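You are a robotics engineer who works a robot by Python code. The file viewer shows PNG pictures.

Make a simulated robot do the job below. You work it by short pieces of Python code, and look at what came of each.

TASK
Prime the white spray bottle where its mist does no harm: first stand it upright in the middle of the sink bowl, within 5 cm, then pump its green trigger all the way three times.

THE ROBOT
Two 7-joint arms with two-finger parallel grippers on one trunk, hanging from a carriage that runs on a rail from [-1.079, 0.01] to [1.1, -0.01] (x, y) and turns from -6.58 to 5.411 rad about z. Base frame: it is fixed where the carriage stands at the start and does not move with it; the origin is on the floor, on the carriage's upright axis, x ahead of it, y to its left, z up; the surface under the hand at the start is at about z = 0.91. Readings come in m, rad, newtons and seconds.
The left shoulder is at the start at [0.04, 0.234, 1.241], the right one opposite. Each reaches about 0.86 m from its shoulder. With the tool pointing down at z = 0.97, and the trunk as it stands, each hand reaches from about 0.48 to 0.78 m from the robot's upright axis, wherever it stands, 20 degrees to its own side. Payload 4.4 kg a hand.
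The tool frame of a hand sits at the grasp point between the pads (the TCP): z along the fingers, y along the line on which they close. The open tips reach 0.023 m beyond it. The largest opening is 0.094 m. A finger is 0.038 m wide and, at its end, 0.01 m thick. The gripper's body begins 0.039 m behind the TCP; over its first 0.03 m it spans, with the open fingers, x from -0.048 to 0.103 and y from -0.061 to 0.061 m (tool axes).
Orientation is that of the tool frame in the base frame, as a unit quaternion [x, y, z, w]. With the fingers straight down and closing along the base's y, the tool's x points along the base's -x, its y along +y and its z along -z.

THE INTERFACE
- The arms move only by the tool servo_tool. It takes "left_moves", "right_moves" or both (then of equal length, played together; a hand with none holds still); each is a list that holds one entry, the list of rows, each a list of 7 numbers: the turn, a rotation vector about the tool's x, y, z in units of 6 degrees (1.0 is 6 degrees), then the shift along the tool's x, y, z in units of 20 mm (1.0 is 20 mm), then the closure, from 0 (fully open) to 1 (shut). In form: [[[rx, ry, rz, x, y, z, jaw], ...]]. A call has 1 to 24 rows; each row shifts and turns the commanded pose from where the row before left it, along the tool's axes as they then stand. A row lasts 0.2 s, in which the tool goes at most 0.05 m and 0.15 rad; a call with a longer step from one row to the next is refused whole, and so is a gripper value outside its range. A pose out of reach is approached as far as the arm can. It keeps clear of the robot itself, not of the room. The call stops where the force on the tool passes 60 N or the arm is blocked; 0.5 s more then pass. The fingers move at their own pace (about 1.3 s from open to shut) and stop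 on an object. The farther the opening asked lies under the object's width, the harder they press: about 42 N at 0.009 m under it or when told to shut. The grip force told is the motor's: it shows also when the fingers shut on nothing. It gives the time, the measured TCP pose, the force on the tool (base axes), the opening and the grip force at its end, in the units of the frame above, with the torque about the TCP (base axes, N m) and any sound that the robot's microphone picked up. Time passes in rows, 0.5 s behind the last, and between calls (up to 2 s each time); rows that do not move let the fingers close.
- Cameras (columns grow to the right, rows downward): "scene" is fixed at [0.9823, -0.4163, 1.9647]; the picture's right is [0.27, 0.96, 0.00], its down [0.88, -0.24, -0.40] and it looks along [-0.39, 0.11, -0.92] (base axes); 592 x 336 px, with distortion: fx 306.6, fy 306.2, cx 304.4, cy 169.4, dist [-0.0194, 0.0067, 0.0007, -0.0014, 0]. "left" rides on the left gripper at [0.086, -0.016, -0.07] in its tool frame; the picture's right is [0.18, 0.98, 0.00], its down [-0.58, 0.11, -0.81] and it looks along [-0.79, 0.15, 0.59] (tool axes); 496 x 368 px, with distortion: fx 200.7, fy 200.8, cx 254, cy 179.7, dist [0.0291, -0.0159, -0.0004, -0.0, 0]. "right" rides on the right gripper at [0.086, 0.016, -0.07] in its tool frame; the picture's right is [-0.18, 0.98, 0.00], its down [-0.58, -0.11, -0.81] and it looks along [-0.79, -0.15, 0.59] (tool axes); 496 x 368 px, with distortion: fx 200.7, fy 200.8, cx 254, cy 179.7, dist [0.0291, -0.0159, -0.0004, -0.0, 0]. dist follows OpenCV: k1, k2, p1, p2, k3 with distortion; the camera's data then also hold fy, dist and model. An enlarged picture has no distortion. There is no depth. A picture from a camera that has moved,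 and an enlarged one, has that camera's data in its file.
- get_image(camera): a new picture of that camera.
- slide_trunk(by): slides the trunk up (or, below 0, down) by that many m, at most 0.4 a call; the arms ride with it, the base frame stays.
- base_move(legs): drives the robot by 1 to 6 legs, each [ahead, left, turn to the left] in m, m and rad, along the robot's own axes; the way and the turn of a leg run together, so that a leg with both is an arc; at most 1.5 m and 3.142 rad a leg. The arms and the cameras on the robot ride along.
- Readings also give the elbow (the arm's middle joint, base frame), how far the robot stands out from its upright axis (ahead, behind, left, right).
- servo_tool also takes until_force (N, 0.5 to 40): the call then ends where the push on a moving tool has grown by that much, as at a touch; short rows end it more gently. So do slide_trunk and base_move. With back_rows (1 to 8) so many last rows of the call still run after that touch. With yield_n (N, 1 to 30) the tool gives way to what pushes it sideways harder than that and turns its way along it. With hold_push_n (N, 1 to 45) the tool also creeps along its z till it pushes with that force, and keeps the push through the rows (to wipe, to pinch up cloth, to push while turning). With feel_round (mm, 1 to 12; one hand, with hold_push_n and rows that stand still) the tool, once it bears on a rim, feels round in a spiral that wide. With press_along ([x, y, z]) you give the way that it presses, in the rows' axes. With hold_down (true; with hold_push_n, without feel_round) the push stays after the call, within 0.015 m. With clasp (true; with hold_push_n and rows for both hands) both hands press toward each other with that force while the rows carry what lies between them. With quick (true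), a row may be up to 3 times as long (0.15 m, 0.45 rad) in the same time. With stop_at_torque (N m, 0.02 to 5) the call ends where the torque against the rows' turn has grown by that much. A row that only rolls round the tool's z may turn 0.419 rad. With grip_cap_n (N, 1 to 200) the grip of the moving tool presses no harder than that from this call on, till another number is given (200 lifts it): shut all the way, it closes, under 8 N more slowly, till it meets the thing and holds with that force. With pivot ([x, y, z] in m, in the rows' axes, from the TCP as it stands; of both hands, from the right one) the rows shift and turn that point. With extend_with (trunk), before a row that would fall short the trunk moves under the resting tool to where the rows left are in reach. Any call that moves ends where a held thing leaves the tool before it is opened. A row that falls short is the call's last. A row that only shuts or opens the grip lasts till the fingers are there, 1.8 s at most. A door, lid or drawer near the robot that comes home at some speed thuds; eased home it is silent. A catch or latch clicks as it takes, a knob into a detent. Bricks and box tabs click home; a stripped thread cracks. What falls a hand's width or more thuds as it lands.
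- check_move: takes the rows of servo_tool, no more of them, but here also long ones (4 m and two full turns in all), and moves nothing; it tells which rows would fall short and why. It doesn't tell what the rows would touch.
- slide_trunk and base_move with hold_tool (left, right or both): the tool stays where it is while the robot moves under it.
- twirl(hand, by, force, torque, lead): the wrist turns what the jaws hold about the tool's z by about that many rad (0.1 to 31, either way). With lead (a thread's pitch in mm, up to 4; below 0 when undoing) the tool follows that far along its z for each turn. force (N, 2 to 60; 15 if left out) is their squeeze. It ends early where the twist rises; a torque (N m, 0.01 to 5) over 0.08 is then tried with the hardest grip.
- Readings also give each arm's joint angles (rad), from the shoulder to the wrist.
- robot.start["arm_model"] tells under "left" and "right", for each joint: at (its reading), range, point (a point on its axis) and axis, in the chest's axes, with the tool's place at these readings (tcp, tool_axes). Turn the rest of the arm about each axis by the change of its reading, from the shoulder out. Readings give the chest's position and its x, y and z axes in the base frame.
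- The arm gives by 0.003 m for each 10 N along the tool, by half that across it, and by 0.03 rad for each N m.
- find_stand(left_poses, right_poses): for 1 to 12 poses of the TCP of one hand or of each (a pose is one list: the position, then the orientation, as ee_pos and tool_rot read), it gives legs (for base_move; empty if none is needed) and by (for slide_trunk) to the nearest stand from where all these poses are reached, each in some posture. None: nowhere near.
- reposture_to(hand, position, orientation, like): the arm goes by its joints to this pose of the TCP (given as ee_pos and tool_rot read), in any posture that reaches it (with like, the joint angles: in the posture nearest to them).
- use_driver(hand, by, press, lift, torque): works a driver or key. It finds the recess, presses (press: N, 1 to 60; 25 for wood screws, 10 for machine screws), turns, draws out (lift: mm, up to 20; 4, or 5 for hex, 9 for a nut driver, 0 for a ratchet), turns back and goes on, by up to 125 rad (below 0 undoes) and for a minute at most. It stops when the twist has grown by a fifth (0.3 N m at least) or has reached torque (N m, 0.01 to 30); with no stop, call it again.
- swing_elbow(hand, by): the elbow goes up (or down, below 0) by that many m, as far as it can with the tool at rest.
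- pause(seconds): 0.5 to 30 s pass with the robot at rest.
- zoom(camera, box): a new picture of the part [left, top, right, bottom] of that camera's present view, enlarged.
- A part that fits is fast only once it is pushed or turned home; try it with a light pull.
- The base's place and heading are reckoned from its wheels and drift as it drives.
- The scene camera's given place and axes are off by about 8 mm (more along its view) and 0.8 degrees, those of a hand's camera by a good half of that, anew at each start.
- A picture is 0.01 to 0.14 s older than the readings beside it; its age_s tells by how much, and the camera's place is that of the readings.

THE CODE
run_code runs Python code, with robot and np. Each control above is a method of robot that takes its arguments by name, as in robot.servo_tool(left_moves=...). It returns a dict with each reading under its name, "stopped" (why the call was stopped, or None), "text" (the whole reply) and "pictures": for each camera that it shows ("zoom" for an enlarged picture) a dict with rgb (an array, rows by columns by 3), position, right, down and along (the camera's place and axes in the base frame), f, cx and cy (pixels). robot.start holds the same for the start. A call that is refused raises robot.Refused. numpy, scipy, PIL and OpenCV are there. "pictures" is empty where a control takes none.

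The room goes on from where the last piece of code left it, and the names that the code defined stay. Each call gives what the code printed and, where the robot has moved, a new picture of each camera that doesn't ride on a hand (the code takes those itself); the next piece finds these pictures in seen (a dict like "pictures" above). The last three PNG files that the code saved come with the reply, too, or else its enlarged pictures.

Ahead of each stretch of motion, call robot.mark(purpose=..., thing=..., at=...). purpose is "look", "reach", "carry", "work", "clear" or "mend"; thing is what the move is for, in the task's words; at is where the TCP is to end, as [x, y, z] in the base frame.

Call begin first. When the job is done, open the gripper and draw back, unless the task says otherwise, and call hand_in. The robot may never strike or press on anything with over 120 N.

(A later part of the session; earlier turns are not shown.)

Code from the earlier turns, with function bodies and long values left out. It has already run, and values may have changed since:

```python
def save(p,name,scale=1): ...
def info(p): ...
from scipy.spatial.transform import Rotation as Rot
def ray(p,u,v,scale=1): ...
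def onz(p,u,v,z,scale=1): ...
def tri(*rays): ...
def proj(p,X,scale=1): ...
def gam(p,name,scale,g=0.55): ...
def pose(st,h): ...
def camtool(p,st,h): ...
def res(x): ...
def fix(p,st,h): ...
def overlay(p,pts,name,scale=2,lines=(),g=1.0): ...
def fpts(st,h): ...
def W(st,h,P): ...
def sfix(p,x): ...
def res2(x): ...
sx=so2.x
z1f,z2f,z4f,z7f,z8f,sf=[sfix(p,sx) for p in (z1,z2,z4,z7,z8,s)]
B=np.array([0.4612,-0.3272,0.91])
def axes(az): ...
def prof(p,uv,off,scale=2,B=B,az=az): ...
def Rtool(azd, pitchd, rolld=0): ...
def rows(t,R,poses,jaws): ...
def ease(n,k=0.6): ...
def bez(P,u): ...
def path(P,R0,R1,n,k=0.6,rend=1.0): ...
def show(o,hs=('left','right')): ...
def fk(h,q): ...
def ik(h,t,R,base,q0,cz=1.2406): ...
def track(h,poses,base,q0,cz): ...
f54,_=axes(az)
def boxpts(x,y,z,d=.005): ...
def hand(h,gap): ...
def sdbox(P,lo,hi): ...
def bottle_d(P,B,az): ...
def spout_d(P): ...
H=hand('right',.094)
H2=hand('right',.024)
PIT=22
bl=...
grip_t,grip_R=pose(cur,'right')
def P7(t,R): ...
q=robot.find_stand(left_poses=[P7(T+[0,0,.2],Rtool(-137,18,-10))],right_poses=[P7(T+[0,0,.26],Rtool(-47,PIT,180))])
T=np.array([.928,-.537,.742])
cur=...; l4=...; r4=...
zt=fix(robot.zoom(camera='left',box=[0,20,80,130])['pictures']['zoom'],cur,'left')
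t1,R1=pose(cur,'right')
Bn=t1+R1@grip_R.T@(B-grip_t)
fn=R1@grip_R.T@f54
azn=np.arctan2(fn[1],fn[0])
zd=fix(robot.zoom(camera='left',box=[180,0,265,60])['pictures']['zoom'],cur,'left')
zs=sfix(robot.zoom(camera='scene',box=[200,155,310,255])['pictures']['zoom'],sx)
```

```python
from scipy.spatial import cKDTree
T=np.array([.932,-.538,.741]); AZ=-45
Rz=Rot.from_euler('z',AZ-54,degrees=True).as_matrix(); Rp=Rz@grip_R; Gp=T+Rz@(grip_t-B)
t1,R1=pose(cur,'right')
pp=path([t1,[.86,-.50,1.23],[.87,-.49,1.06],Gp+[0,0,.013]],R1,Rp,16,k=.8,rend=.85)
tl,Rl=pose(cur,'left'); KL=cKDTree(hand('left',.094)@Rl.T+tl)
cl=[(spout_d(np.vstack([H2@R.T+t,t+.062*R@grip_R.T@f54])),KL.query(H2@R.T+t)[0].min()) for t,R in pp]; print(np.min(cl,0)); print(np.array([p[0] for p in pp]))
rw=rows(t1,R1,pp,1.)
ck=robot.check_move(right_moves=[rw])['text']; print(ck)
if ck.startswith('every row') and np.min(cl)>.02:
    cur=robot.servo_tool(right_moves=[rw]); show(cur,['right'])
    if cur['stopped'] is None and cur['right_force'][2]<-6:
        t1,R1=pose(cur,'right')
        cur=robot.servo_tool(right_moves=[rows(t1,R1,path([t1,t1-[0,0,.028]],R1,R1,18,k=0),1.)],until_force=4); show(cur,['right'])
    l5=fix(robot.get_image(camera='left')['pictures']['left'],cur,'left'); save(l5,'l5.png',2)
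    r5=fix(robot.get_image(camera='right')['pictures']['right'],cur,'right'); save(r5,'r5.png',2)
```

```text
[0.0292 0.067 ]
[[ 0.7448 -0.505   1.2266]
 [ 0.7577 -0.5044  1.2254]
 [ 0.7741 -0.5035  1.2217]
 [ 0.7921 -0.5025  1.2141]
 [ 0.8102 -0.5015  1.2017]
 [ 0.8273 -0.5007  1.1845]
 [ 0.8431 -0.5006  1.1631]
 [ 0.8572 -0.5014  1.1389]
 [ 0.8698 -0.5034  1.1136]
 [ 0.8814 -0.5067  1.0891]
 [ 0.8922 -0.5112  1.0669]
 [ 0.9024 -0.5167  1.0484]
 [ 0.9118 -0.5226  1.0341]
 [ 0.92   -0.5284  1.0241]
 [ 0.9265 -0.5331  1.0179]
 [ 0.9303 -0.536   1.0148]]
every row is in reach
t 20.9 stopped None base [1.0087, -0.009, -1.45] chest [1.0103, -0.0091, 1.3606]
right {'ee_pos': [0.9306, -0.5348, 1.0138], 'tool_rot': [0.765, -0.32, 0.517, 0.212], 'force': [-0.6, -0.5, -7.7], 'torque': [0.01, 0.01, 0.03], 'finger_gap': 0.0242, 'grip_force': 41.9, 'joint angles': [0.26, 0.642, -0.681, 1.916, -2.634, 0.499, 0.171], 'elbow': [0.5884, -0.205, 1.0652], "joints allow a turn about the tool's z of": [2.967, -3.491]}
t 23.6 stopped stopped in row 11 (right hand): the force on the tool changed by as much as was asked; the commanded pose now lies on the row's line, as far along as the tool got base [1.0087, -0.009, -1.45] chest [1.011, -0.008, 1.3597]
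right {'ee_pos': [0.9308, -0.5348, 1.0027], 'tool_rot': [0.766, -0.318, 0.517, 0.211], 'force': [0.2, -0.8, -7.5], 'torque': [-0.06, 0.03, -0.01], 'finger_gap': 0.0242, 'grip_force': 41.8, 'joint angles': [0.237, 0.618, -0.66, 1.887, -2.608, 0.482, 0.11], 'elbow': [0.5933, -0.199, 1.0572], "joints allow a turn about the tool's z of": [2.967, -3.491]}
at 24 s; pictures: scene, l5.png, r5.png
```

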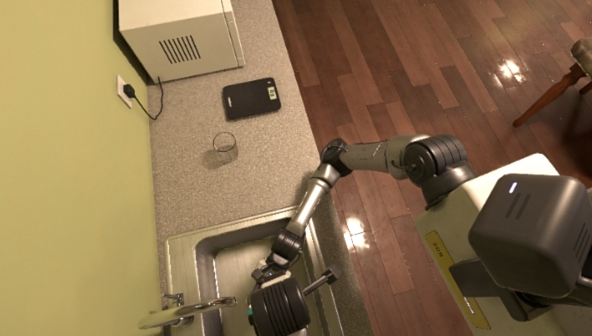

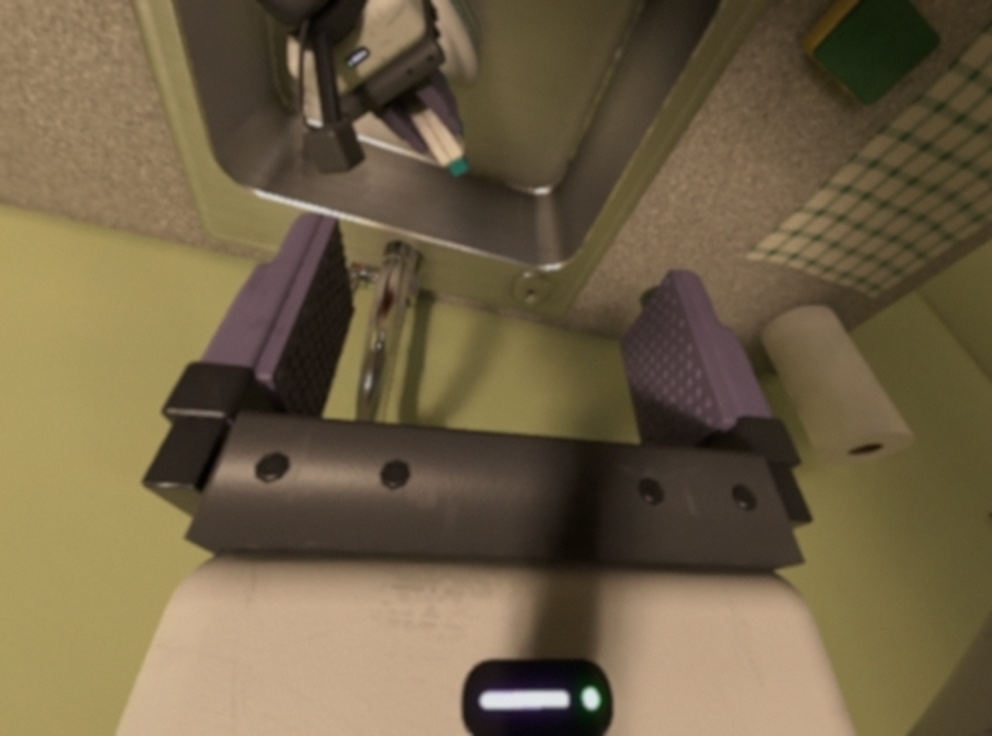

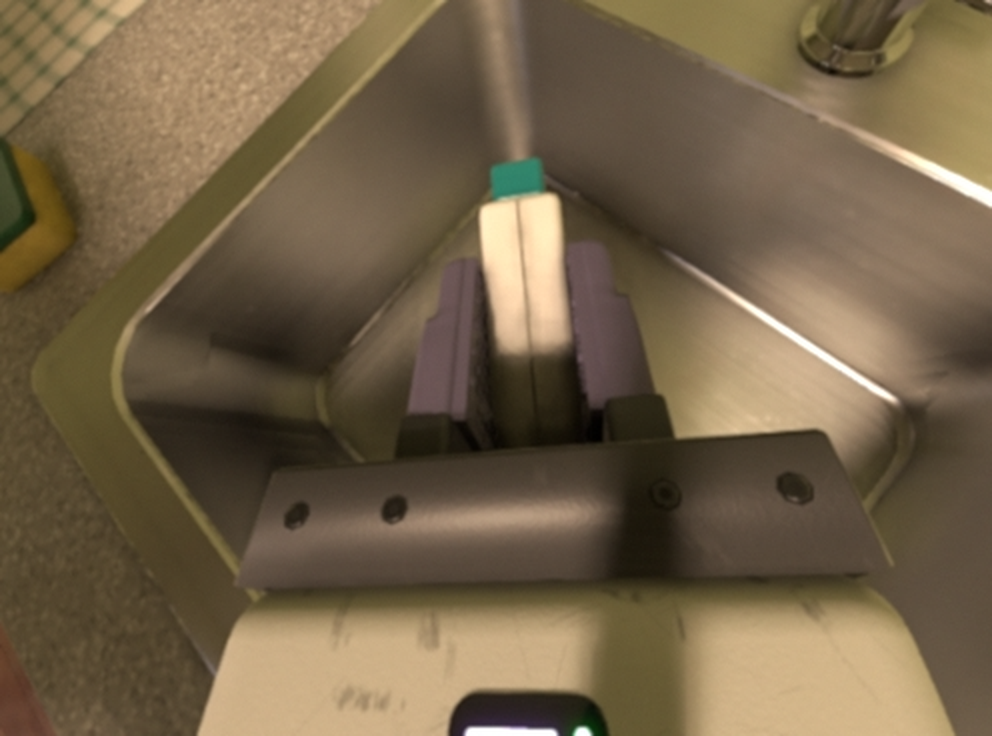

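```python
for n,uv,off in [('knee',(370,480),-.005),('knee far',(378,537),.005),('tip front',(447,388),-.005),('tip back',(398,349),-.005),('back knee',(295,437),-.005),('top front',(172,555),-.005),('top back',(70,480),-.005),('neck',(95,232),0),('neck end',(195,188),0),('sh',(300,195),0),('sh2',(450,203),0),('collar',(80,297),0),('nozzle top',(232,762),-.008),('nozzle bot',(328,692),-.008)]:
    print(n,prof(zt,uv,off,2.5,Bn,azn))
t1,R1=pose(cur,'right'); Bs=t1+R1@grip_R.T@(B-grip_t)-[0,0,.001]; fs=R1@grip_R.T@f54; azs=np.arctan2(fs[1],fs[0]); print(Bs,np.degrees(azs),fs)
fs,ns=axes(azs)
def sink_d(P):
    inside=np.minimum.reduce([P[:,0]-.708,1.162-P[:,0],P[:,1]+.732,-.366-P[:,1]]); up=P[:,2]-.917
    return np.where((inside>0)&(up>0),np.hypot(inside,up),np.maximum(inside,up))
Rq=Rtool(np.degrees(azs)-90,16,-8)
Q=Bs+.014*fs+[0,0,.196]-.006*Rq[:,2]; PreQ=Q-.055*Rq[:,2]
tl,Rl=pose(cur,'left'); HL=hand('left',.094)
N=18
pl=path([tl,[1.05,-.45,1.2],PreQ+[.03,0,.09],PreQ],Rl,Rq,N,k=.7,rend=.9)
Back=t1-.13*fs+[0,0,.07]
pr_=path([t1,t1-.07*fs+[0,0,.01],Back],R1,R1,8,k=.8); pr_+=[pr_[-1]]*(N-8)
for (a,Ra),(b,Rb_) in zip(pl+path([PreQ,Q],Rq,Rq,3),pr_+[pr_[-1]]*3):
    PL=HL@Ra.T+a; PR=H@Rb_.T+b
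    print(a,'sink %.3f spout %.3f bottle %.3f hands %.3f | R bottle %.3f spout %.3f'%(sink_d(PL).min(),spout_d(PL),min(bottle_d(PL,Bs,azs).values()),cKDTree(PL).query(PR)[0].min(),min(bottle_d(PR,Bs,azs).values()),spout_d(PR)))
print(robot.check_move(left_moves=[rows(tl,Rl,pl+path([PreQ,Q],Rq,Rq,3),0)],right_moves=[rows(t1,R1,pr_+[pr_[-1]]*3,0)])['text'])
o=track('left',pl+[(Q,Rq)],[1.01,-.009,-1.45],cur['left_joint angles'],1.36)
for a in o[::3]: print(a[0],round(a[1],3),a[2][3])
```

```text
knee [0.0461 0.2193]
knee far [0.0471 0.2178]
tip front [0.0439 0.2001]
tip back [0.0387 0.1986]
back knee [0.0396 0.2191]
top front [0.0414 0.2421]
top back [0.0325 0.2394]
neck [0.015  0.2022]
neck end [0.0158 0.1879]
sh [0.0208 0.1795]
sh2 [0.0286 0.1659]
collar [0.0189 0.2119]
nozzle top [0.0573 0.2649]
nozzle bot [0.0581 0.2515]
[ 0.9331 -0.5361  0.7409] -45.01605899563389 [ 0.7069 -0.7073 -0.0001]
[ 0.9825 -0.4547  1.2996] sink 0.364 spout 0.115 bottle 0.268 hands 0.139 | R bottle 0.017 spout 0.038
[ 0.9891 -0.4546  1.2881] sink 0.351 spout 0.111 bottle 0.260 hands 0.130 | R bottle 0.033 spout 0.054
[ 0.9966 -0.4551  1.2729] sink 0.334 spout 0.106 bottle 0.248 hands 0.121 | R bottle 0.034 spout 0.075
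[ 1.004  -0.4565  1.2541] sink 0.315 spout 0.102 bottle 0.232 hands 0.110 | R bottle 0.039 spout 0.097
[ 1.0105 -0.4589  1.2322] sink 0.293 spout 0.100 bottle 0.213 hands 0.097 | R bottle 0.055 spout 0.111
[ 1.0157 -0.4624  1.2075] sink 0.270 spout 0.100 bottle 0.191 hands 0.097 | R bottle 0.075 spout 0.120
[ 1.0189 -0.4669  1.1808] sink 0.243 spout 0.099 bottle 0.167 hands 0.106 | R bottle 0.091 spout 0.129
[ 1.0202 -0.4722  1.1526] sink 0.212 spout 0.097 bottle 0.141 hands 0.087 | R bottle 0.100 spout 0.134
[ 1.0195 -0.4779  1.124 ] sink 0.171 spout 0.094 bottle 0.115 hands 0.075 | R bottle 0.100 spout 0.134
[ 1.017  -0.4838  1.0956] sink 0.132 spout 0.092 bottle 0.090 hands 0.071 | R bottle 0.100 spout 0.134
[ 1.0133 -0.4893  1.0683] sink 0.097 spout 0.094 bottle 0.068 hands 0.071 | R bottle 0.100 spout 0.134
[ 1.0086 -0.4942  1.0429] sink 0.069 spout 0.103 bottle 0.050 hands 0.075 | R bottle 0.100 spout 0.134
[ 1.0035 -0.4981  1.0199] sink 0.044 spout 0.115 bottle 0.036 hands 0.078 | R bottle 0.100 spout 0.134
[ 0.9984 -0.5011  0.9999] sink 0.022 spout 0.128 bottle 0.027 hands 0.084 | R bottle 0.100 spout 0.134
[ 0.9937 -0.503   0.9832] sink 0.006 spout 0.141 bottle 0.025 hands 0.088 | R bottle 0.100 spout 0.134
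[ 0.9897 -0.5041  0.9698] sink 0.008 spout 0.147 bottle 0.021 hands 0.092 | R bottle 0.100 spout 0.134
[ 0.9866 -0.5045  0.96  ] sink 0.008 spout 0.151 bottle 0.019 hands 0.095 | R bottle 0.100 spout 0.134
[ 0.9845 -0.5046  0.9537] sink 0.008 spout 0.154 bottle 0.017 hands 0.098 | R bottle 0.100 spout 0.134
[ 0.9737 -0.5154  0.9493] sink 0.019 spout 0.146 bottle 0.006 hands 0.098 | R bottle 0.100 spout 0.134
[ 0.9579 -0.5312  0.9429] sink 0.035 spout 0.137 bottle 0.006 hands 0.098 | R bottle 0.100 spout 0.134
[ 0.9471 -0.542   0.9386] sink 0.036 spout 0.132 bottle 0.006 hands 0.100 | R bottle 0.100 spout 0.134
every row is in reach
[ 1.4485  0.0355 -1.1424  1.6873  1.4573 -1.988   1.5754] 0.0 [ 1.2775 -0.3936  1.3271]
[ 1.3633  0.1596 -1.1987  1.877   1.2602 -1.8371  1.4778] 0.0 [ 1.3224 -0.3828  1.294 ]
[ 1.2213  0.3088 -1.3165  2.0331  0.903  -1.5445  1.3321] 0.0 [ 1.3736 -0.3543  1.242 ]
[ 1.0305  0.4108 -1.443   2.0152  0.4511 -1.1195  1.21  ] 0.0 [ 1.4047 -0.3108  1.1804]
[ 0.8124  0.4181 -1.4525  1.8221  0.0049 -0.653   1.179 ] 0.0 [ 1.4016 -0.2638  1.1186]
[ 0.622   0.3519 -1.3295  1.617  -0.291  -0.338   1.1747] 0.0 [ 1.3735 -0.2238  1.0701]
[ 0.6193  0.1743 -1.2877  1.334  -0.3455 -0.2203  1.177 ] 0.0 [ 1.3096 -0.2388  1.0605]
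at 24 s; pictures: scene
```

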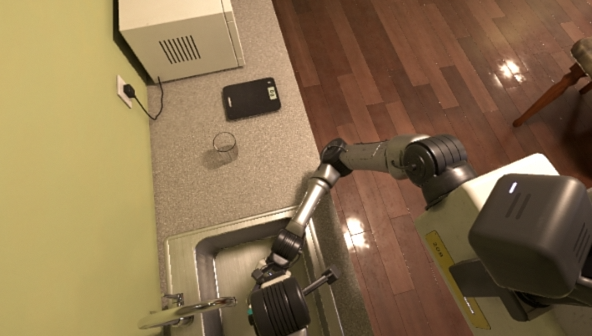

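```python
t1,R1=pose(cur,'right')
cur=robot.servo_tool(right_moves=[rows(t1,R1,[(t1-[0,0,.0025],R1)],1.)]); show(cur,['right'])
if cur['right_force'][2]>-5.5:
    robot.mark(purpose='clear',thing='white spray bottle',at=[float(v) for v in Back])
    cur=robot.servo_tool(right_moves=[[[0,0,0,0,0,0,0.]]]); show(cur,['right'])
r6=fix(robot.get_image(camera='right')['pictures']['right'],cur,'right'); overlay(r6,[],'r6.png',2,bl(Bs,azs))
```

```text
t 24.0 stopped None base [1.0087, -0.009, -1.45] chest [1.011, -0.0081, 1.3599]
right {'ee_pos': [0.9303, -0.5347, 1.0027], 'tool_rot': [0.765, -0.318, 0.518, 0.211], 'force': [-0.4, -0.2, -0.8], 'torque': [0.17, 0.06, 0.02], 'finger_gap': 0.0242, 'grip_force': 41.7, 'joint angles': [0.236, 0.618, -0.66, 1.887, -2.606, 0.478, 0.11], 'elbow': [0.5927, -0.1977, 1.0592], "joints allow a turn about the tool's z of": [2.967, -3.491]}
t 26.4 stopped None base [1.0087, -0.009, -1.45] chest [1.011, -0.0083, 1.3597]
right {'ee_pos': [0.9306, -0.5347, 1.0029], 'tool_rot': [0.766, -0.318, 0.518, 0.212], 'force': [-0.3, 0.2, -0.4], 'mean force': [0.03, 0.15, -0.56], 'torque': [0.01, -0.04, 0.0], 'finger_gap': 0.0939, 'grip_force': 0.2, 'joint angles': [0.234, 0.616, -0.658, 1.887, -2.608, 0.48, 0.108], 'elbow': [0.596, -0.1987, 1.0577], "joints allow a turn about the tool's z of": [2.967, -3.491]}
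at 26 s; pictures: scene, r6.png
```

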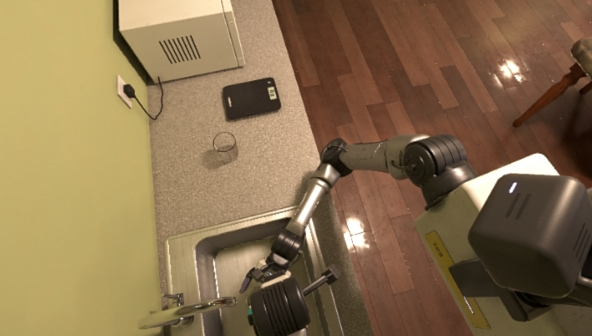

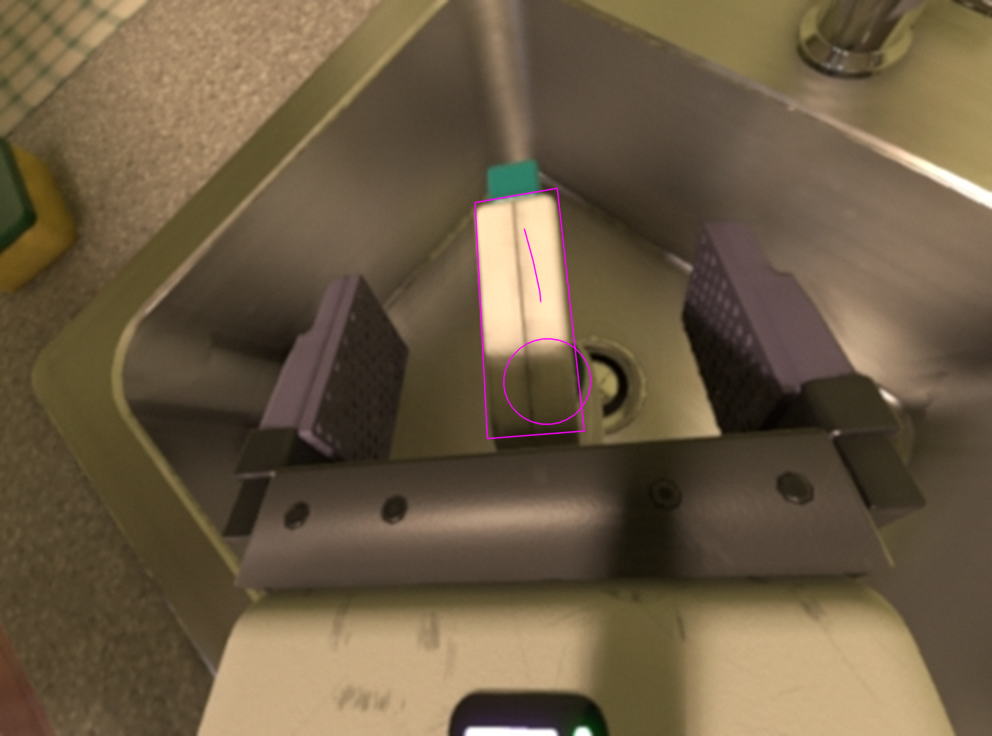

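```python
Bs=Bs+[0,0,.001]
Q=Bs+.014*fs+[0,0,.196]-.006*Rq[:,2]; PreQ=Q-.045*Rq[:,2]
tl,Rl=pose(cur,'left'); t1,R1=pose(cur,'right')
pl=path([tl,[1.045,-.455,1.2],PreQ+[.033,.002,.08],PreQ],Rl,Rq,N,k=.7,rend=.9)
pr_=path([t1,t1-.07*fs+[0,0,.01],Back],R1,R1,8,k=.8); pr_+=[pr_[-1]]*(N-8)
cl=np.array([(sink_d(HL@Ra.T+a).min(),spout_d(HL@Ra.T+a),min(bottle_d(HL@Ra.T+a,Bs,azs).values())) for a,Ra in pl]); print(cl.min(0))
mv=dict(left_moves=[rows(tl,Rl,pl,0)],right_moves=[rows(t1,R1,pr_,0)])
ck=robot.check_move(**mv)['text']; print(ck)
if ck.startswith('every row') and cl.min()>.009:
    robot.mark(purpose='reach',thing='green trigger',at=[float(v) for v in Q])
    cur=robot.servo_tool(**mv); show(cur)
    l7=fix(robot.get_image(camera='left')['pictures']['left'],cur,'left'); overlay(l7,[],'l7.png',2.5,bl(Bs,azs))
    r7=fix(robot.get_image(camera='right')['pictures']['right'],cur,'right'); overlay(r7,[],'r7.png',2,bl(Bs,azs))
```

```text
[0.0126 0.0863 0.0087]
every row is in reach
at 26 s; pictures: scene
```

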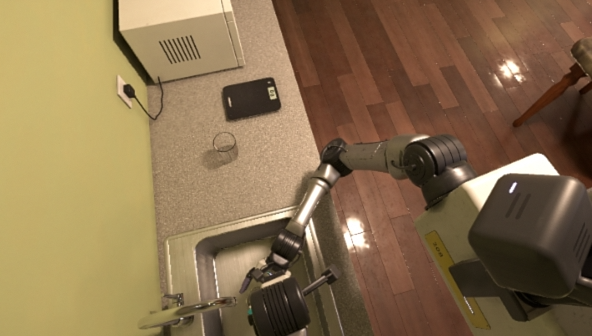

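```python
PreQ=Q-.048*Rq[:,2]
pl=path([tl,[1.045,-.455,1.2],PreQ+[.033,.002,.08],PreQ],Rl,Rq,N,k=.7,rend=.9)
cl=np.array([(sink_d(HL@Ra.T+a).min(),spout_d(HL@Ra.T+a),min(bottle_d(HL@Ra.T+a,Bs,azs).values())) for a,Ra in pl]); print(cl.min(0))
mv=dict(left_moves=[rows(tl,Rl,pl,0)],right_moves=[rows(t1,R1,pr_,0)])
ck=robot.check_move(**mv)['text']; print(ck)
if ck.startswith('every row') and cl.min()>.009:
    robot.mark(purpose='reach',thing='green trigger',at=[float(v) for v in Q])
    cur=robot.servo_tool(**mv); show(cur)
    l7=fix(robot.get_image(camera='left')['pictures']['left'],cur,'left'); overlay(l7,[],'l7.png',2.5,bl(Bs,azs))
    r7=fix(robot.get_image(camera='right')['pictures']['right'],cur,'right'); overlay(r7,[],'r7.png',2,bl(Bs,azs))
```

```text
[0.0106 0.0878 0.011 ]
every row is in reach
t 30.4 stopped None base [1.0087, -0.009, -1.45] chest [1.011, -0.0083, 1.3596]
left {'ee_pos': [0.9818, -0.5109, 0.9518], 'tool_rot': [0.715, 0.356, -0.57, 0.191], 'force': [-0.1, -0.4, -0.1], 'torque': [0.02, -0.02, 0.0], 'finger_gap': 0.0942, 'grip_force': 0.0, 'joint angles': [0.646, 0.319, -1.379, 1.534, -0.443, -0.314, 1.349], 'elbow': [1.3637, -0.2341, 1.0707], "joints allow a turn about the tool's z of": [5.585, -3.84]}
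right {'ee_pos': [0.8384, -0.4427, 1.0694], 'tool_rot': [0.766, -0.318, 0.518, 0.212], 'force': [0.3, 0.5, -0.1], 'torque': [0.01, 0.02, 0.0], 'finger_gap': 0.0939, 'grip_force': 0.1, 'joint angles': [-0.122, 0.901, -0.36, 2.283, -2.538, 0.501, 0.173], 'elbow': [0.4992, -0.1106, 1.113], "joints allow a turn about the tool's z of": [3.84, -3.491]}
at 30 s; pictures: scene, l7.png, r7.png
```

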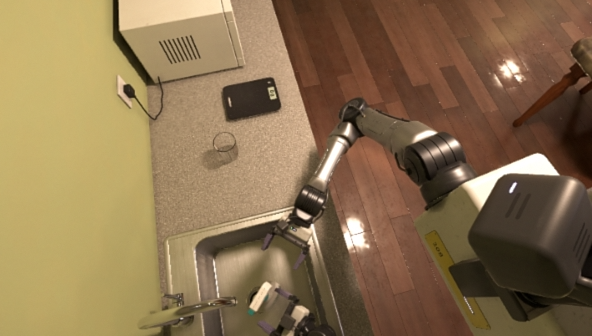

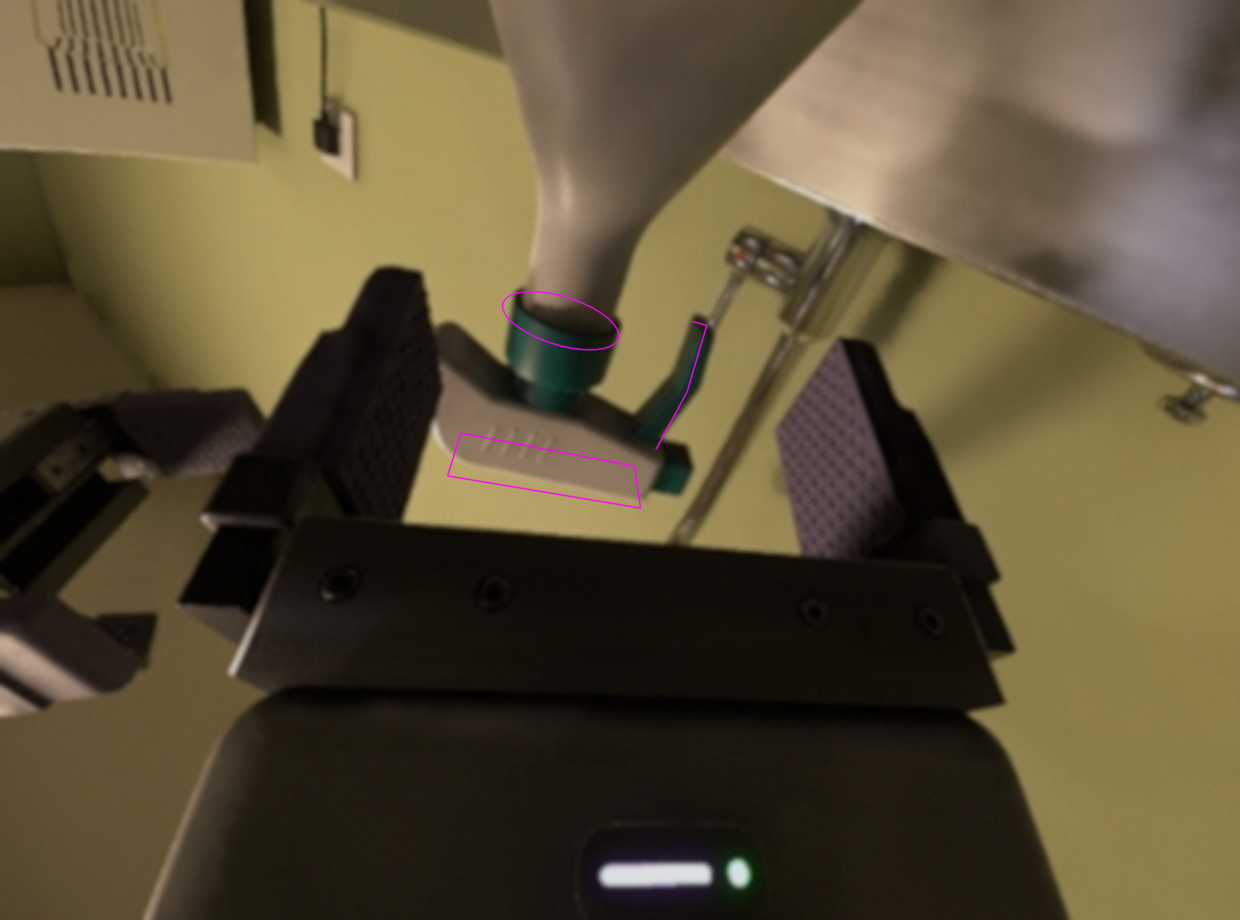

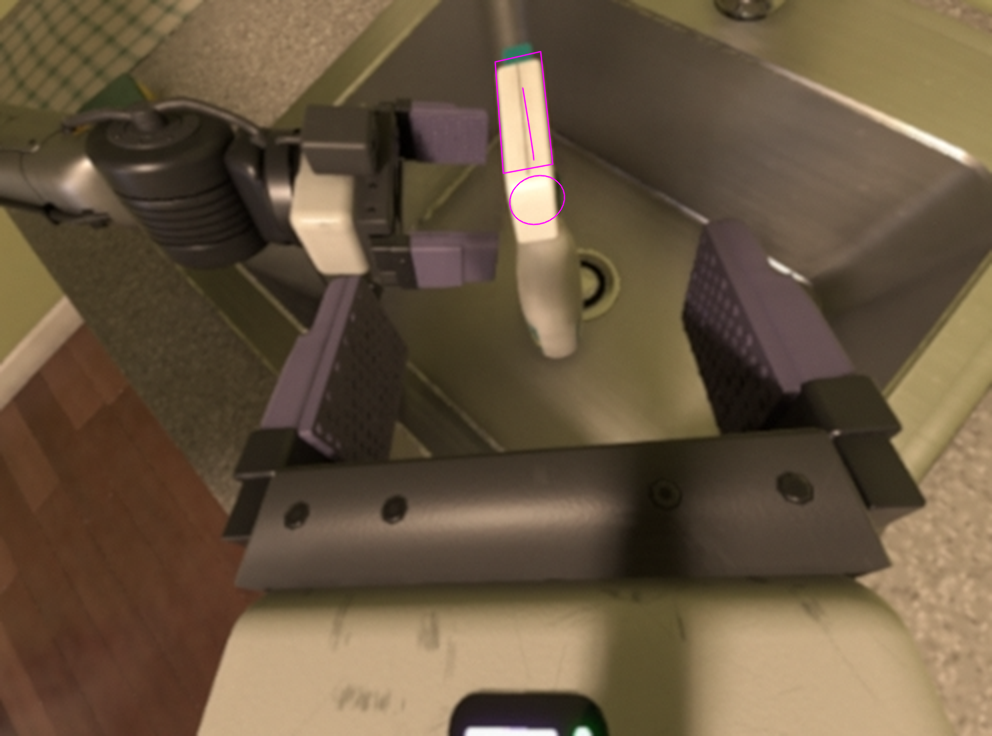

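```python
BOX=[150,70,350,220]
zp=fix(robot.zoom(camera='left',box=BOX)['pictures']['zoom'],cur,'left'); overlay(zp,[],'zp.png',2.5,g=.6)
print(Q,PreQ,np.degrees(Rot.from_matrix(pose(cur,'left')[1].T@Rq).as_rotvec()))
```

```text
[ 0.9471 -0.542   0.9396] [ 0.9797 -0.5094  0.9528] [ 0.019  -0.065  -0.0537]
at 30 s; pictures: zp.png
```

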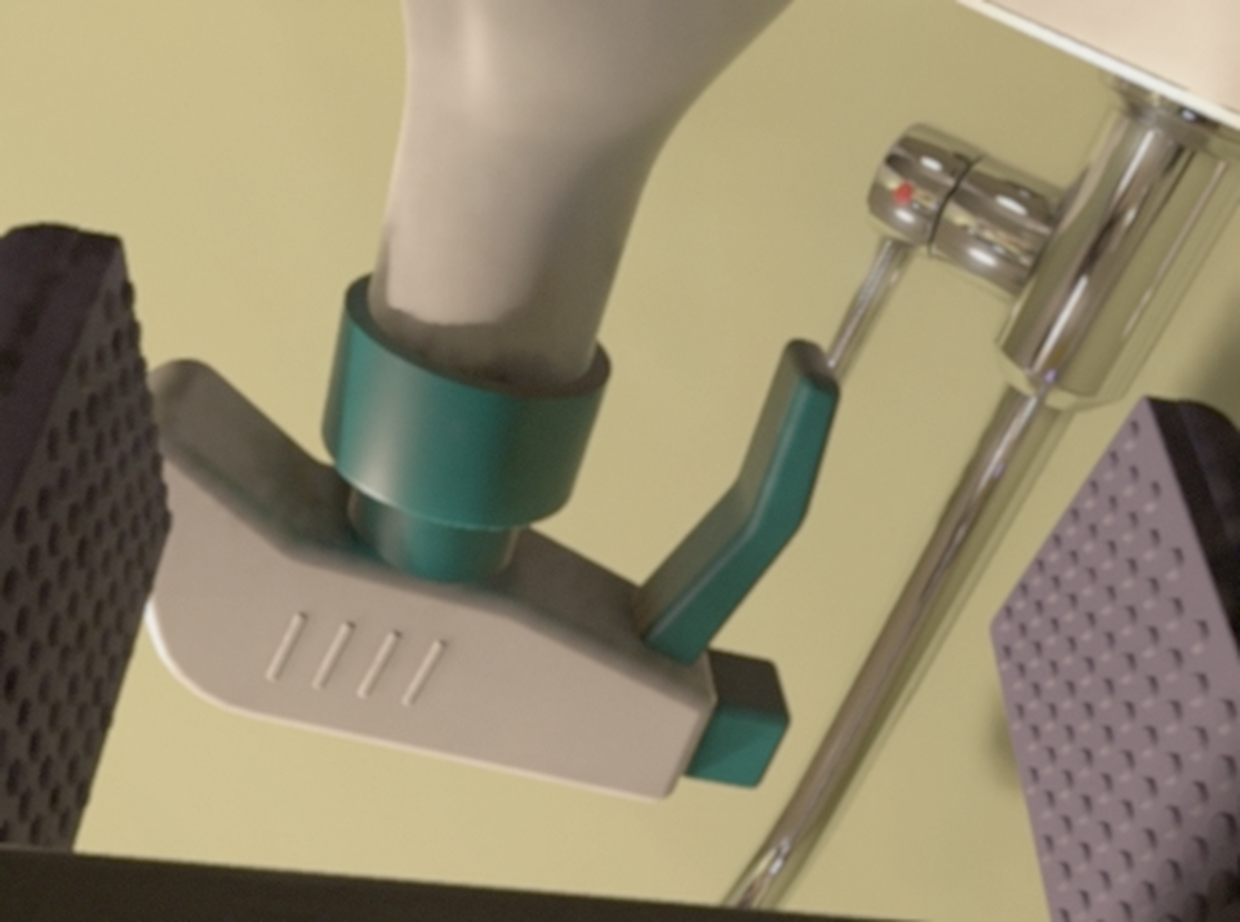

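```python
for n,uv,off in [('tip front near',(806,385),-.005),('tip front far',(838,390),.005),('tip back near',(786,348),-.005),('tip back far',(815,343),.005),('knee near',(752,530),-.005),('knee far',(803,524),.005),('top front near',(648,643),-.005),('top front far',(692,660),.005),('back knee far',(738,480),.005),('top back far',(638,592),.005),
 ('collar bot back',(346,298),0),('collar bot front',(610,368),0),('collar top back',(323,430),0),('collar top front',(572,495),0),('collar bot near',(465,388),-.017),('collar top near',(432,523),-.017),
 ('neck back',(385,230),0),('neck back2',(407,90),0),('sh back',(402,2),0),('neck front',(612,285),0),('neck f2',(660,150),0),('sh front',(790,2),0),
 ('overhang far',(190,360),.012),('overhang near',(165,452),-.012),('under near',(292,548),-.012),('front bot near',(712,708),-.012),('front top near',(665,798),-.012),('rear top near',(230,710),-.012)]:
    print(n,prof(zp,uv,off,2.5,Bs,azs))
for uv in [(535,160),(520,105),(505,55)]: print(prof(l7,uv,0,2.5,Bs,azs))
```

```text
tip front near [0.0405 0.201 ]
tip front far [0.0487 0.2044]
tip back near [0.0363 0.1973]
tip back far [0.0431 0.1992]
knee near [0.0416 0.2221]
knee far [0.0521 0.2247]
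top front near [0.034  0.2433]
top front far [0.0449 0.2516]
back knee far [0.0406 0.2205]
top back far [0.033  0.2417]
collar bot back [-0.0145  0.2075]
collar bot front [0.0178 0.2075]
collar top back [-0.0143  0.2251]
collar top front [0.0182 0.226 ]
collar bot near [-0.0002  0.2069]
collar top near [-0.      0.2245]
neck back [-0.0116  0.1985]
neck back2 [-0.0122  0.1833]
sh back [-0.0143  0.1752]
neck front [0.0149 0.1974]
neck f2 [0.0156 0.1813]
sh front [0.0239 0.1634]
overhang far [-0.0323  0.2262]
overhang near [-0.0306  0.226 ]
under near [-0.0151  0.2353]
front bot near [0.044 0.247]
front top near [0.0432 0.2651]
rear top near [-0.0192  0.2628]
[-0.0154  0.1718]
[-0.0208  0.162 ]
[-0.0254  0.154 ]
at 30 s; pictures: none, as the robot has not moved
```

```python
Bq=Bs+.0017*fs
Rq=Rtool(np.degrees(azs)-90,15,-4.5)
Q=Bq+.0134*fs+[0,0,.1945]-.006*Rq[:,2]
tl,Rl=pose(cur,'left')
J=lambda g: float(np.clip(1-g/.0942,0,1))
pl=path([tl,(tl+Q)/2-[0,0,.003],Q],Rl,Rq,6,rend=.6)
cur=robot.servo_tool(left_moves=[rows(tl,Rl,pl,[J(g) for g in (.090,.086,.082,.078,.074,.070)])]); show(cur,['left']); print(Q)
def look(name):
    p=fix(robot.zoom(camera='left',box=[130,50,380,235])['pictures']['zoom'],cur,'left'); overlay(p,[],name,2.5,g=.6); return p
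p8=look('p8.png')
r8=fix(robot.zoom(camera='right',box=[180,10,340,130])['pictures']['zoom'],cur,'right'); overlay(r8,[],'r8.png',2,bl(Bs,azs))
```

```text
t 32.0 stopped None base [1.0087, -0.009, -1.45] chest [1.011, -0.0083, 1.3596]
left {'ee_pos': [0.949, -0.5418, 0.9382], 'tool_rot': [0.72, 0.334, -0.571, 0.209], 'force': [0.3, -0.4, -0.4], 'torque': [-0.03, 0.04, -0.03], 'finger_gap': 0.07, 'grip_force': 0.1, 'joint angles': [0.641, 0.183, -1.325, 1.33, -0.515, -0.218, 1.321], 'elbow': [1.3105, -0.2456, 1.0647], "joints allow a turn about the tool's z of": [5.76, -3.84]}
[ 0.9479 -0.5427  0.938 ]
at 32 s; pictures: scene, p8.png, r8.png
```

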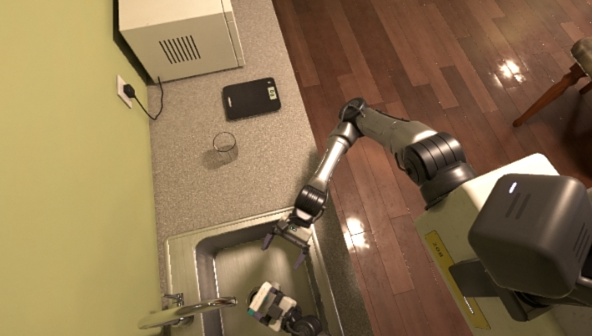

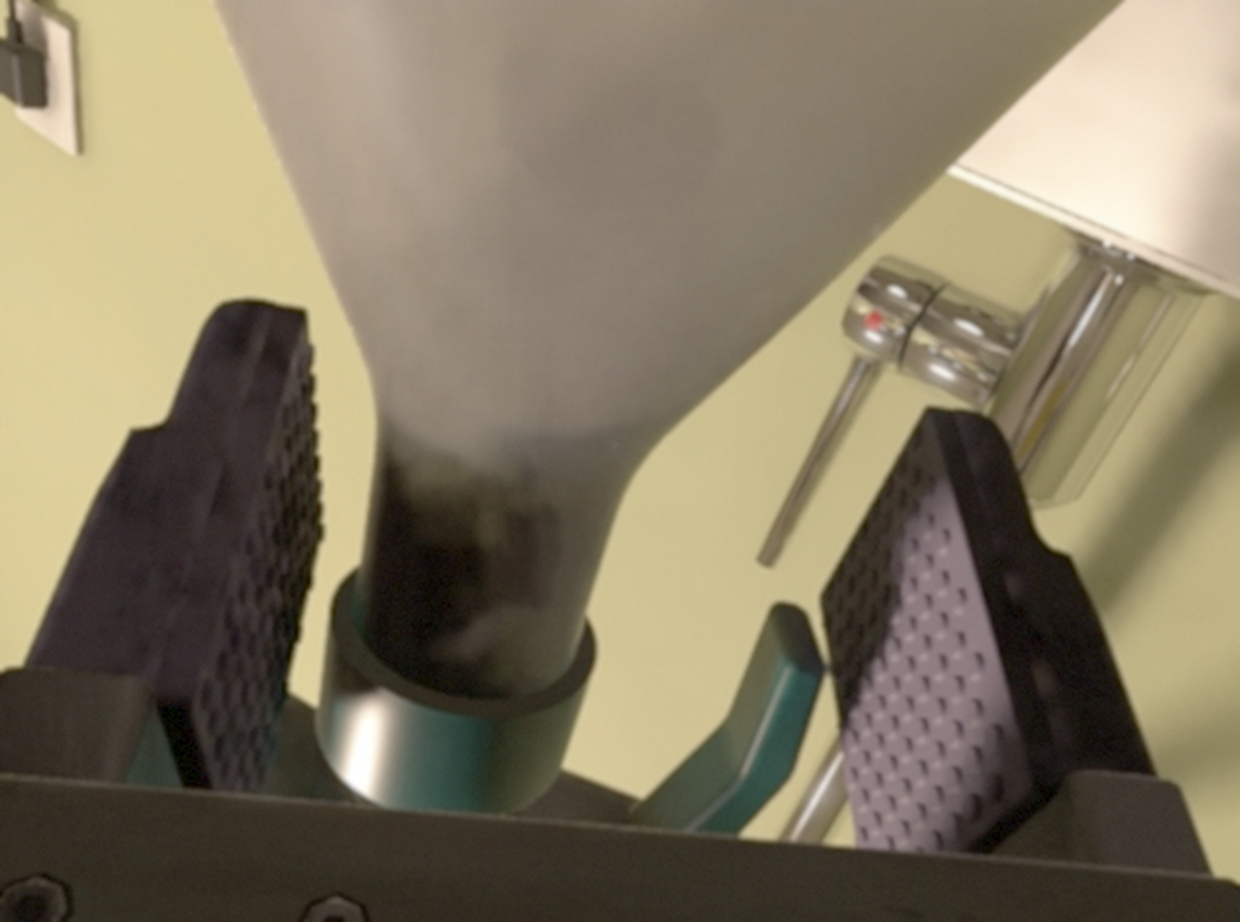

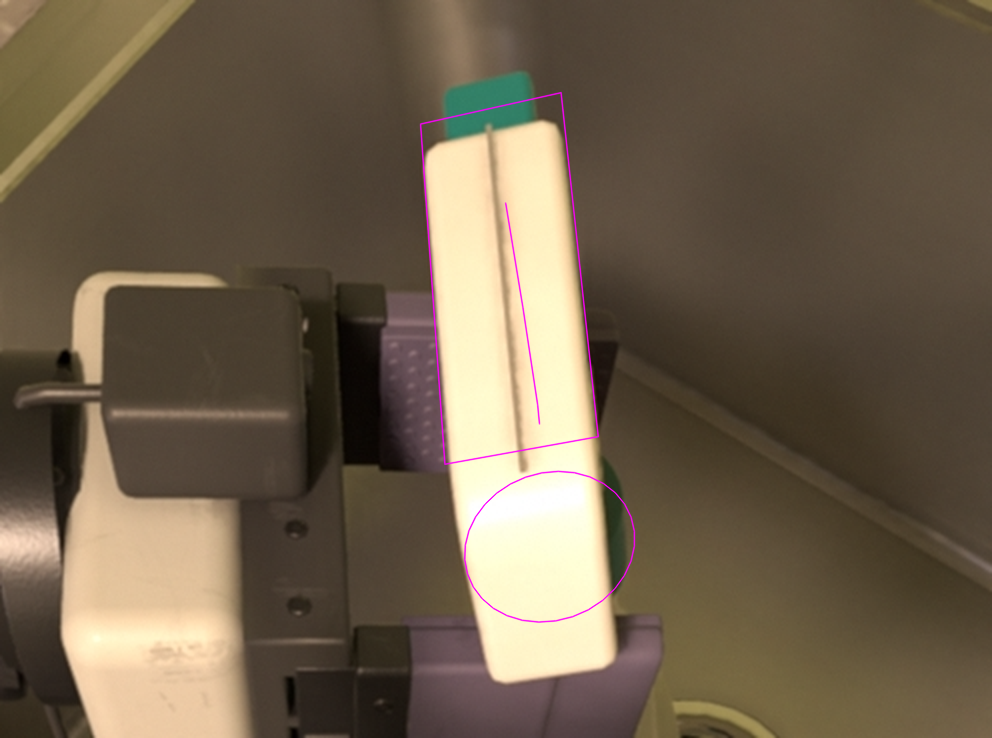

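```python
tl,Rl=pose(cur,'left')
def intool(p,uv,off,scale=2.5):
    o,d=ray(p,*uv,scale); X=o+d*(off-(o-Bs)@ns)/(d@ns); t,R=pose(cur,'left'); return R.T@(X-t)
for n,uv,off in [('collar bot back',(333,603),0),('collar top back',(317,725),0),('collar bot front',(596,655),0),('tip front near',(823,676),-.005),('tip back near',(786,668),-.005),('tip back far',(772,606),.005),('knee front near',(793,778),-.005),('neck',(375,400),0),('sh',(350,320),0)]:
    print(n,intool(p8,uv,off),prof(p8,uv,off,2.5,Bs,azs))
X,e=tri(ray(p8,823,676,2.5),ray(zp,838,390,2.5)); print(Rl.T@(X-tl),e,(X-Bs)@ns)
```

```text
collar bot back [-0.0096 -0.0307  0.0042] [-0.0146  0.2069]
collar top back [-0.0291 -0.0325 -0.0011] [-0.0148  0.2272]
collar bot front [-0.0137  0.0016  0.0039] [0.018  0.2083]
tip front near [-0.0085  0.0295  0.0007] [0.0453 0.2019]
tip back near [-0.0078  0.0244  0.0008] [0.0402 0.2016]
tip back far [-0.0084  0.0238  0.0109] [0.0397 0.1996]
knee front near [-0.0262  0.0311 -0.004 ] [0.0484 0.22  ]
neck [ 0.0162 -0.0268  0.0112] [-0.0128  0.1799]
sh [ 0.024  -0.0295  0.0133] [-0.0161  0.1721]
[-0.0048  0.0277 -0.002 ] [0.0, 0.0] -0.008562284170670812
at 32 s; pictures: none, as the robot has not moved
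```

```python
robot.mark(purpose='work',thing='green trigger',at=[float(v) for v in tl-.007*Rl[:,1]])
def sq(seq): return [[0,0,0,0,dy/.02,0,J(g)] for g,dy in seq]
cur=robot.servo_tool(left_moves=[sq([(.062,-.0004),(.058,0),(.054,-.0012),(.050,-.0017),(.046,-.0017),(.046,-.001)])]); show(cur,['left']); print([L for L in cur['text'].split('\n') if 'sound' in L or 'heard' in L])
print(Rl.T@(pose(cur,'left')[0]-tl))
p9=look('p9.png')
r9=fix(robot.zoom(camera='right',box=[180,10,340,130])['pictures']['zoom'],cur,'right'); overlay(r9,[],'r9.png',2,bl(Bs,azs))
```

```text
t 34.4 stopped None base [1.0087, -0.009, -1.45] chest [1.0111, -0.0081, 1.3596]
left {'ee_pos': [0.9416, -0.5385, 0.9388], 'tool_rot': [0.721, 0.332, -0.571, 0.21], 'force': [0.5, -0.6, -0.6], 'torque': [0.05, 0.02, 0.0], 'finger_gap': 0.051, 'grip_force': 20.9, 'joint angles': [0.635, 0.176, -1.326, 1.335, -0.517, -0.23, 1.312], 'elbow': [1.3096, -0.2434, 1.0617], "joints allow a turn about the tool's z of": [5.76, -3.84]}
['heard: click']
[-0.0007 -0.0077  0.0026]
at 34 s; pictures: scene, p9.png, r9.png
```

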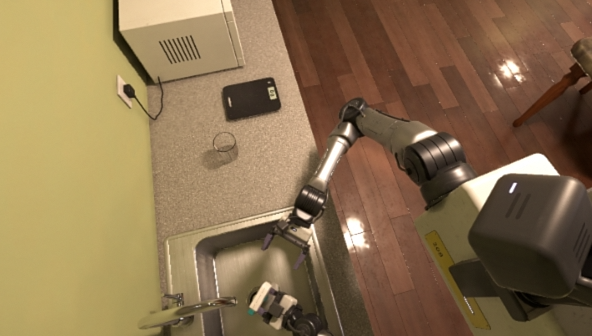

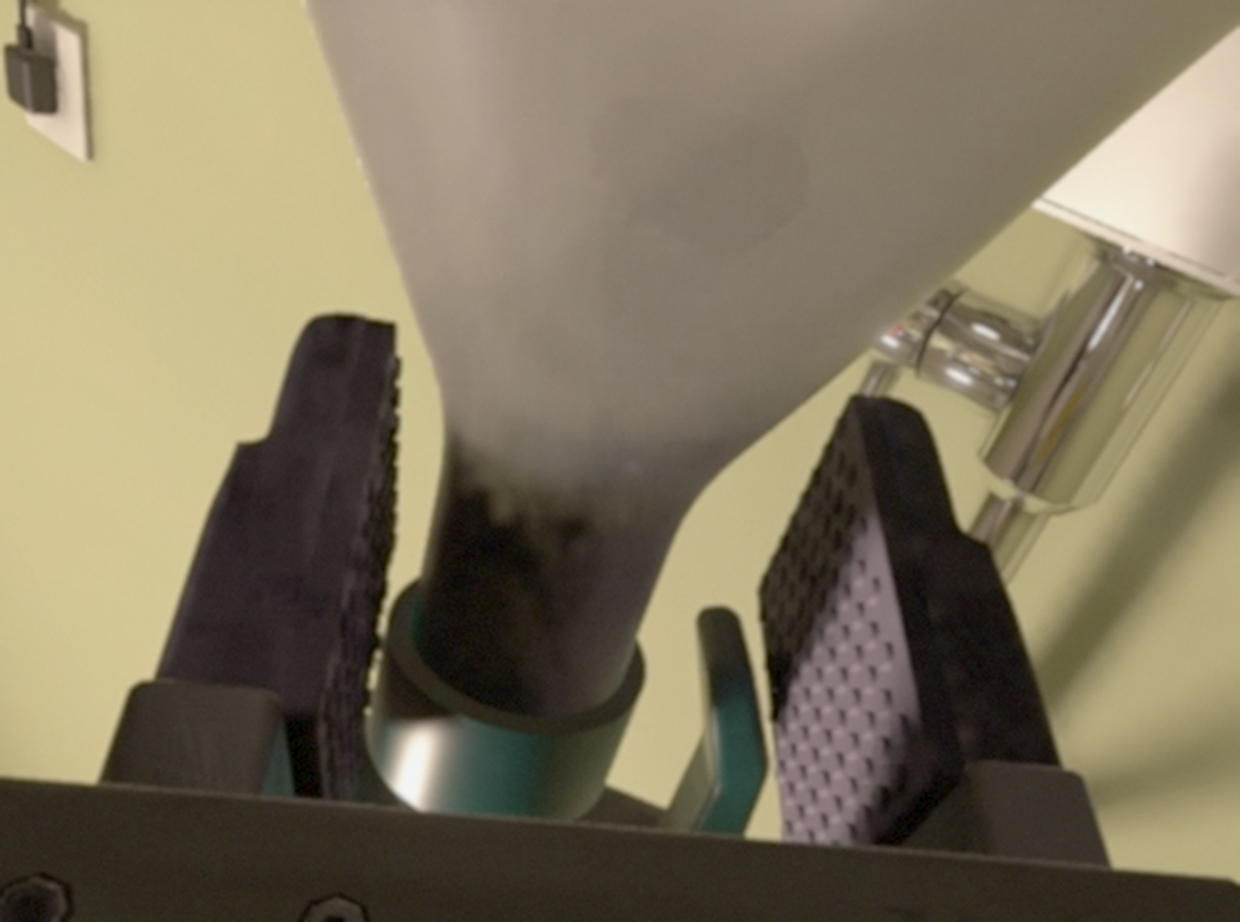

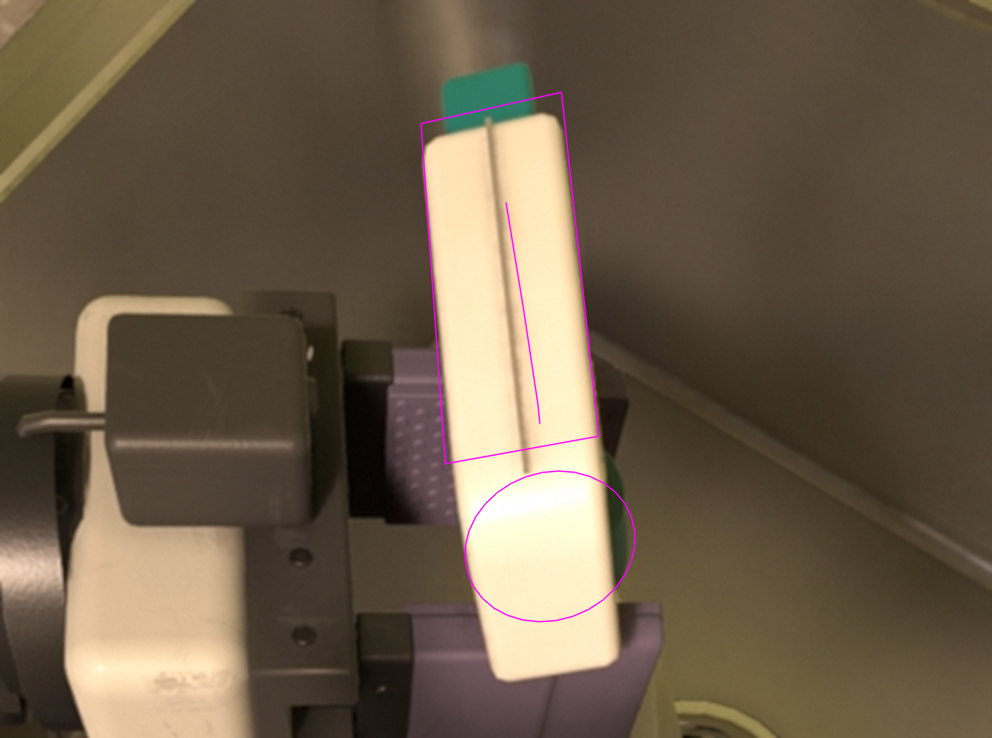

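```python
cur=robot.servo_tool(left_moves=[sq([(.042,0)])]); show(cur,['left']); print([L for L in cur['text'].split('\n') if 'heard' in L])
print(Rl.T@(pose(cur,'left')[0]-tl))
p10=look('p10.png')
```

```text
t 35.2 stopped None base [1.0087, -0.009, -1.45] chest [1.011, -0.0079, 1.3596]
left {'ee_pos': [0.9431, -0.5385, 0.9383], 'tool_rot': [0.721, 0.332, -0.57, 0.209], 'force': [0.6, 0.5, -3.3], 'mean force': [0.07, -0.17, -2.47], 'torque': [0.01, -0.05, -0.02], 'finger_gap': 0.0502, 'grip_force': 39.7, 'joint angles': [0.639, 0.178, -1.333, 1.339, -0.51, -0.236, 1.312], 'elbow': [1.3141, -0.2435, 1.064], "joints allow a turn about the tool's z of": [5.76, -3.84]}
[]
[-0.     -0.0065  0.0018]
at 35 s; pictures: scene, p10.png
```

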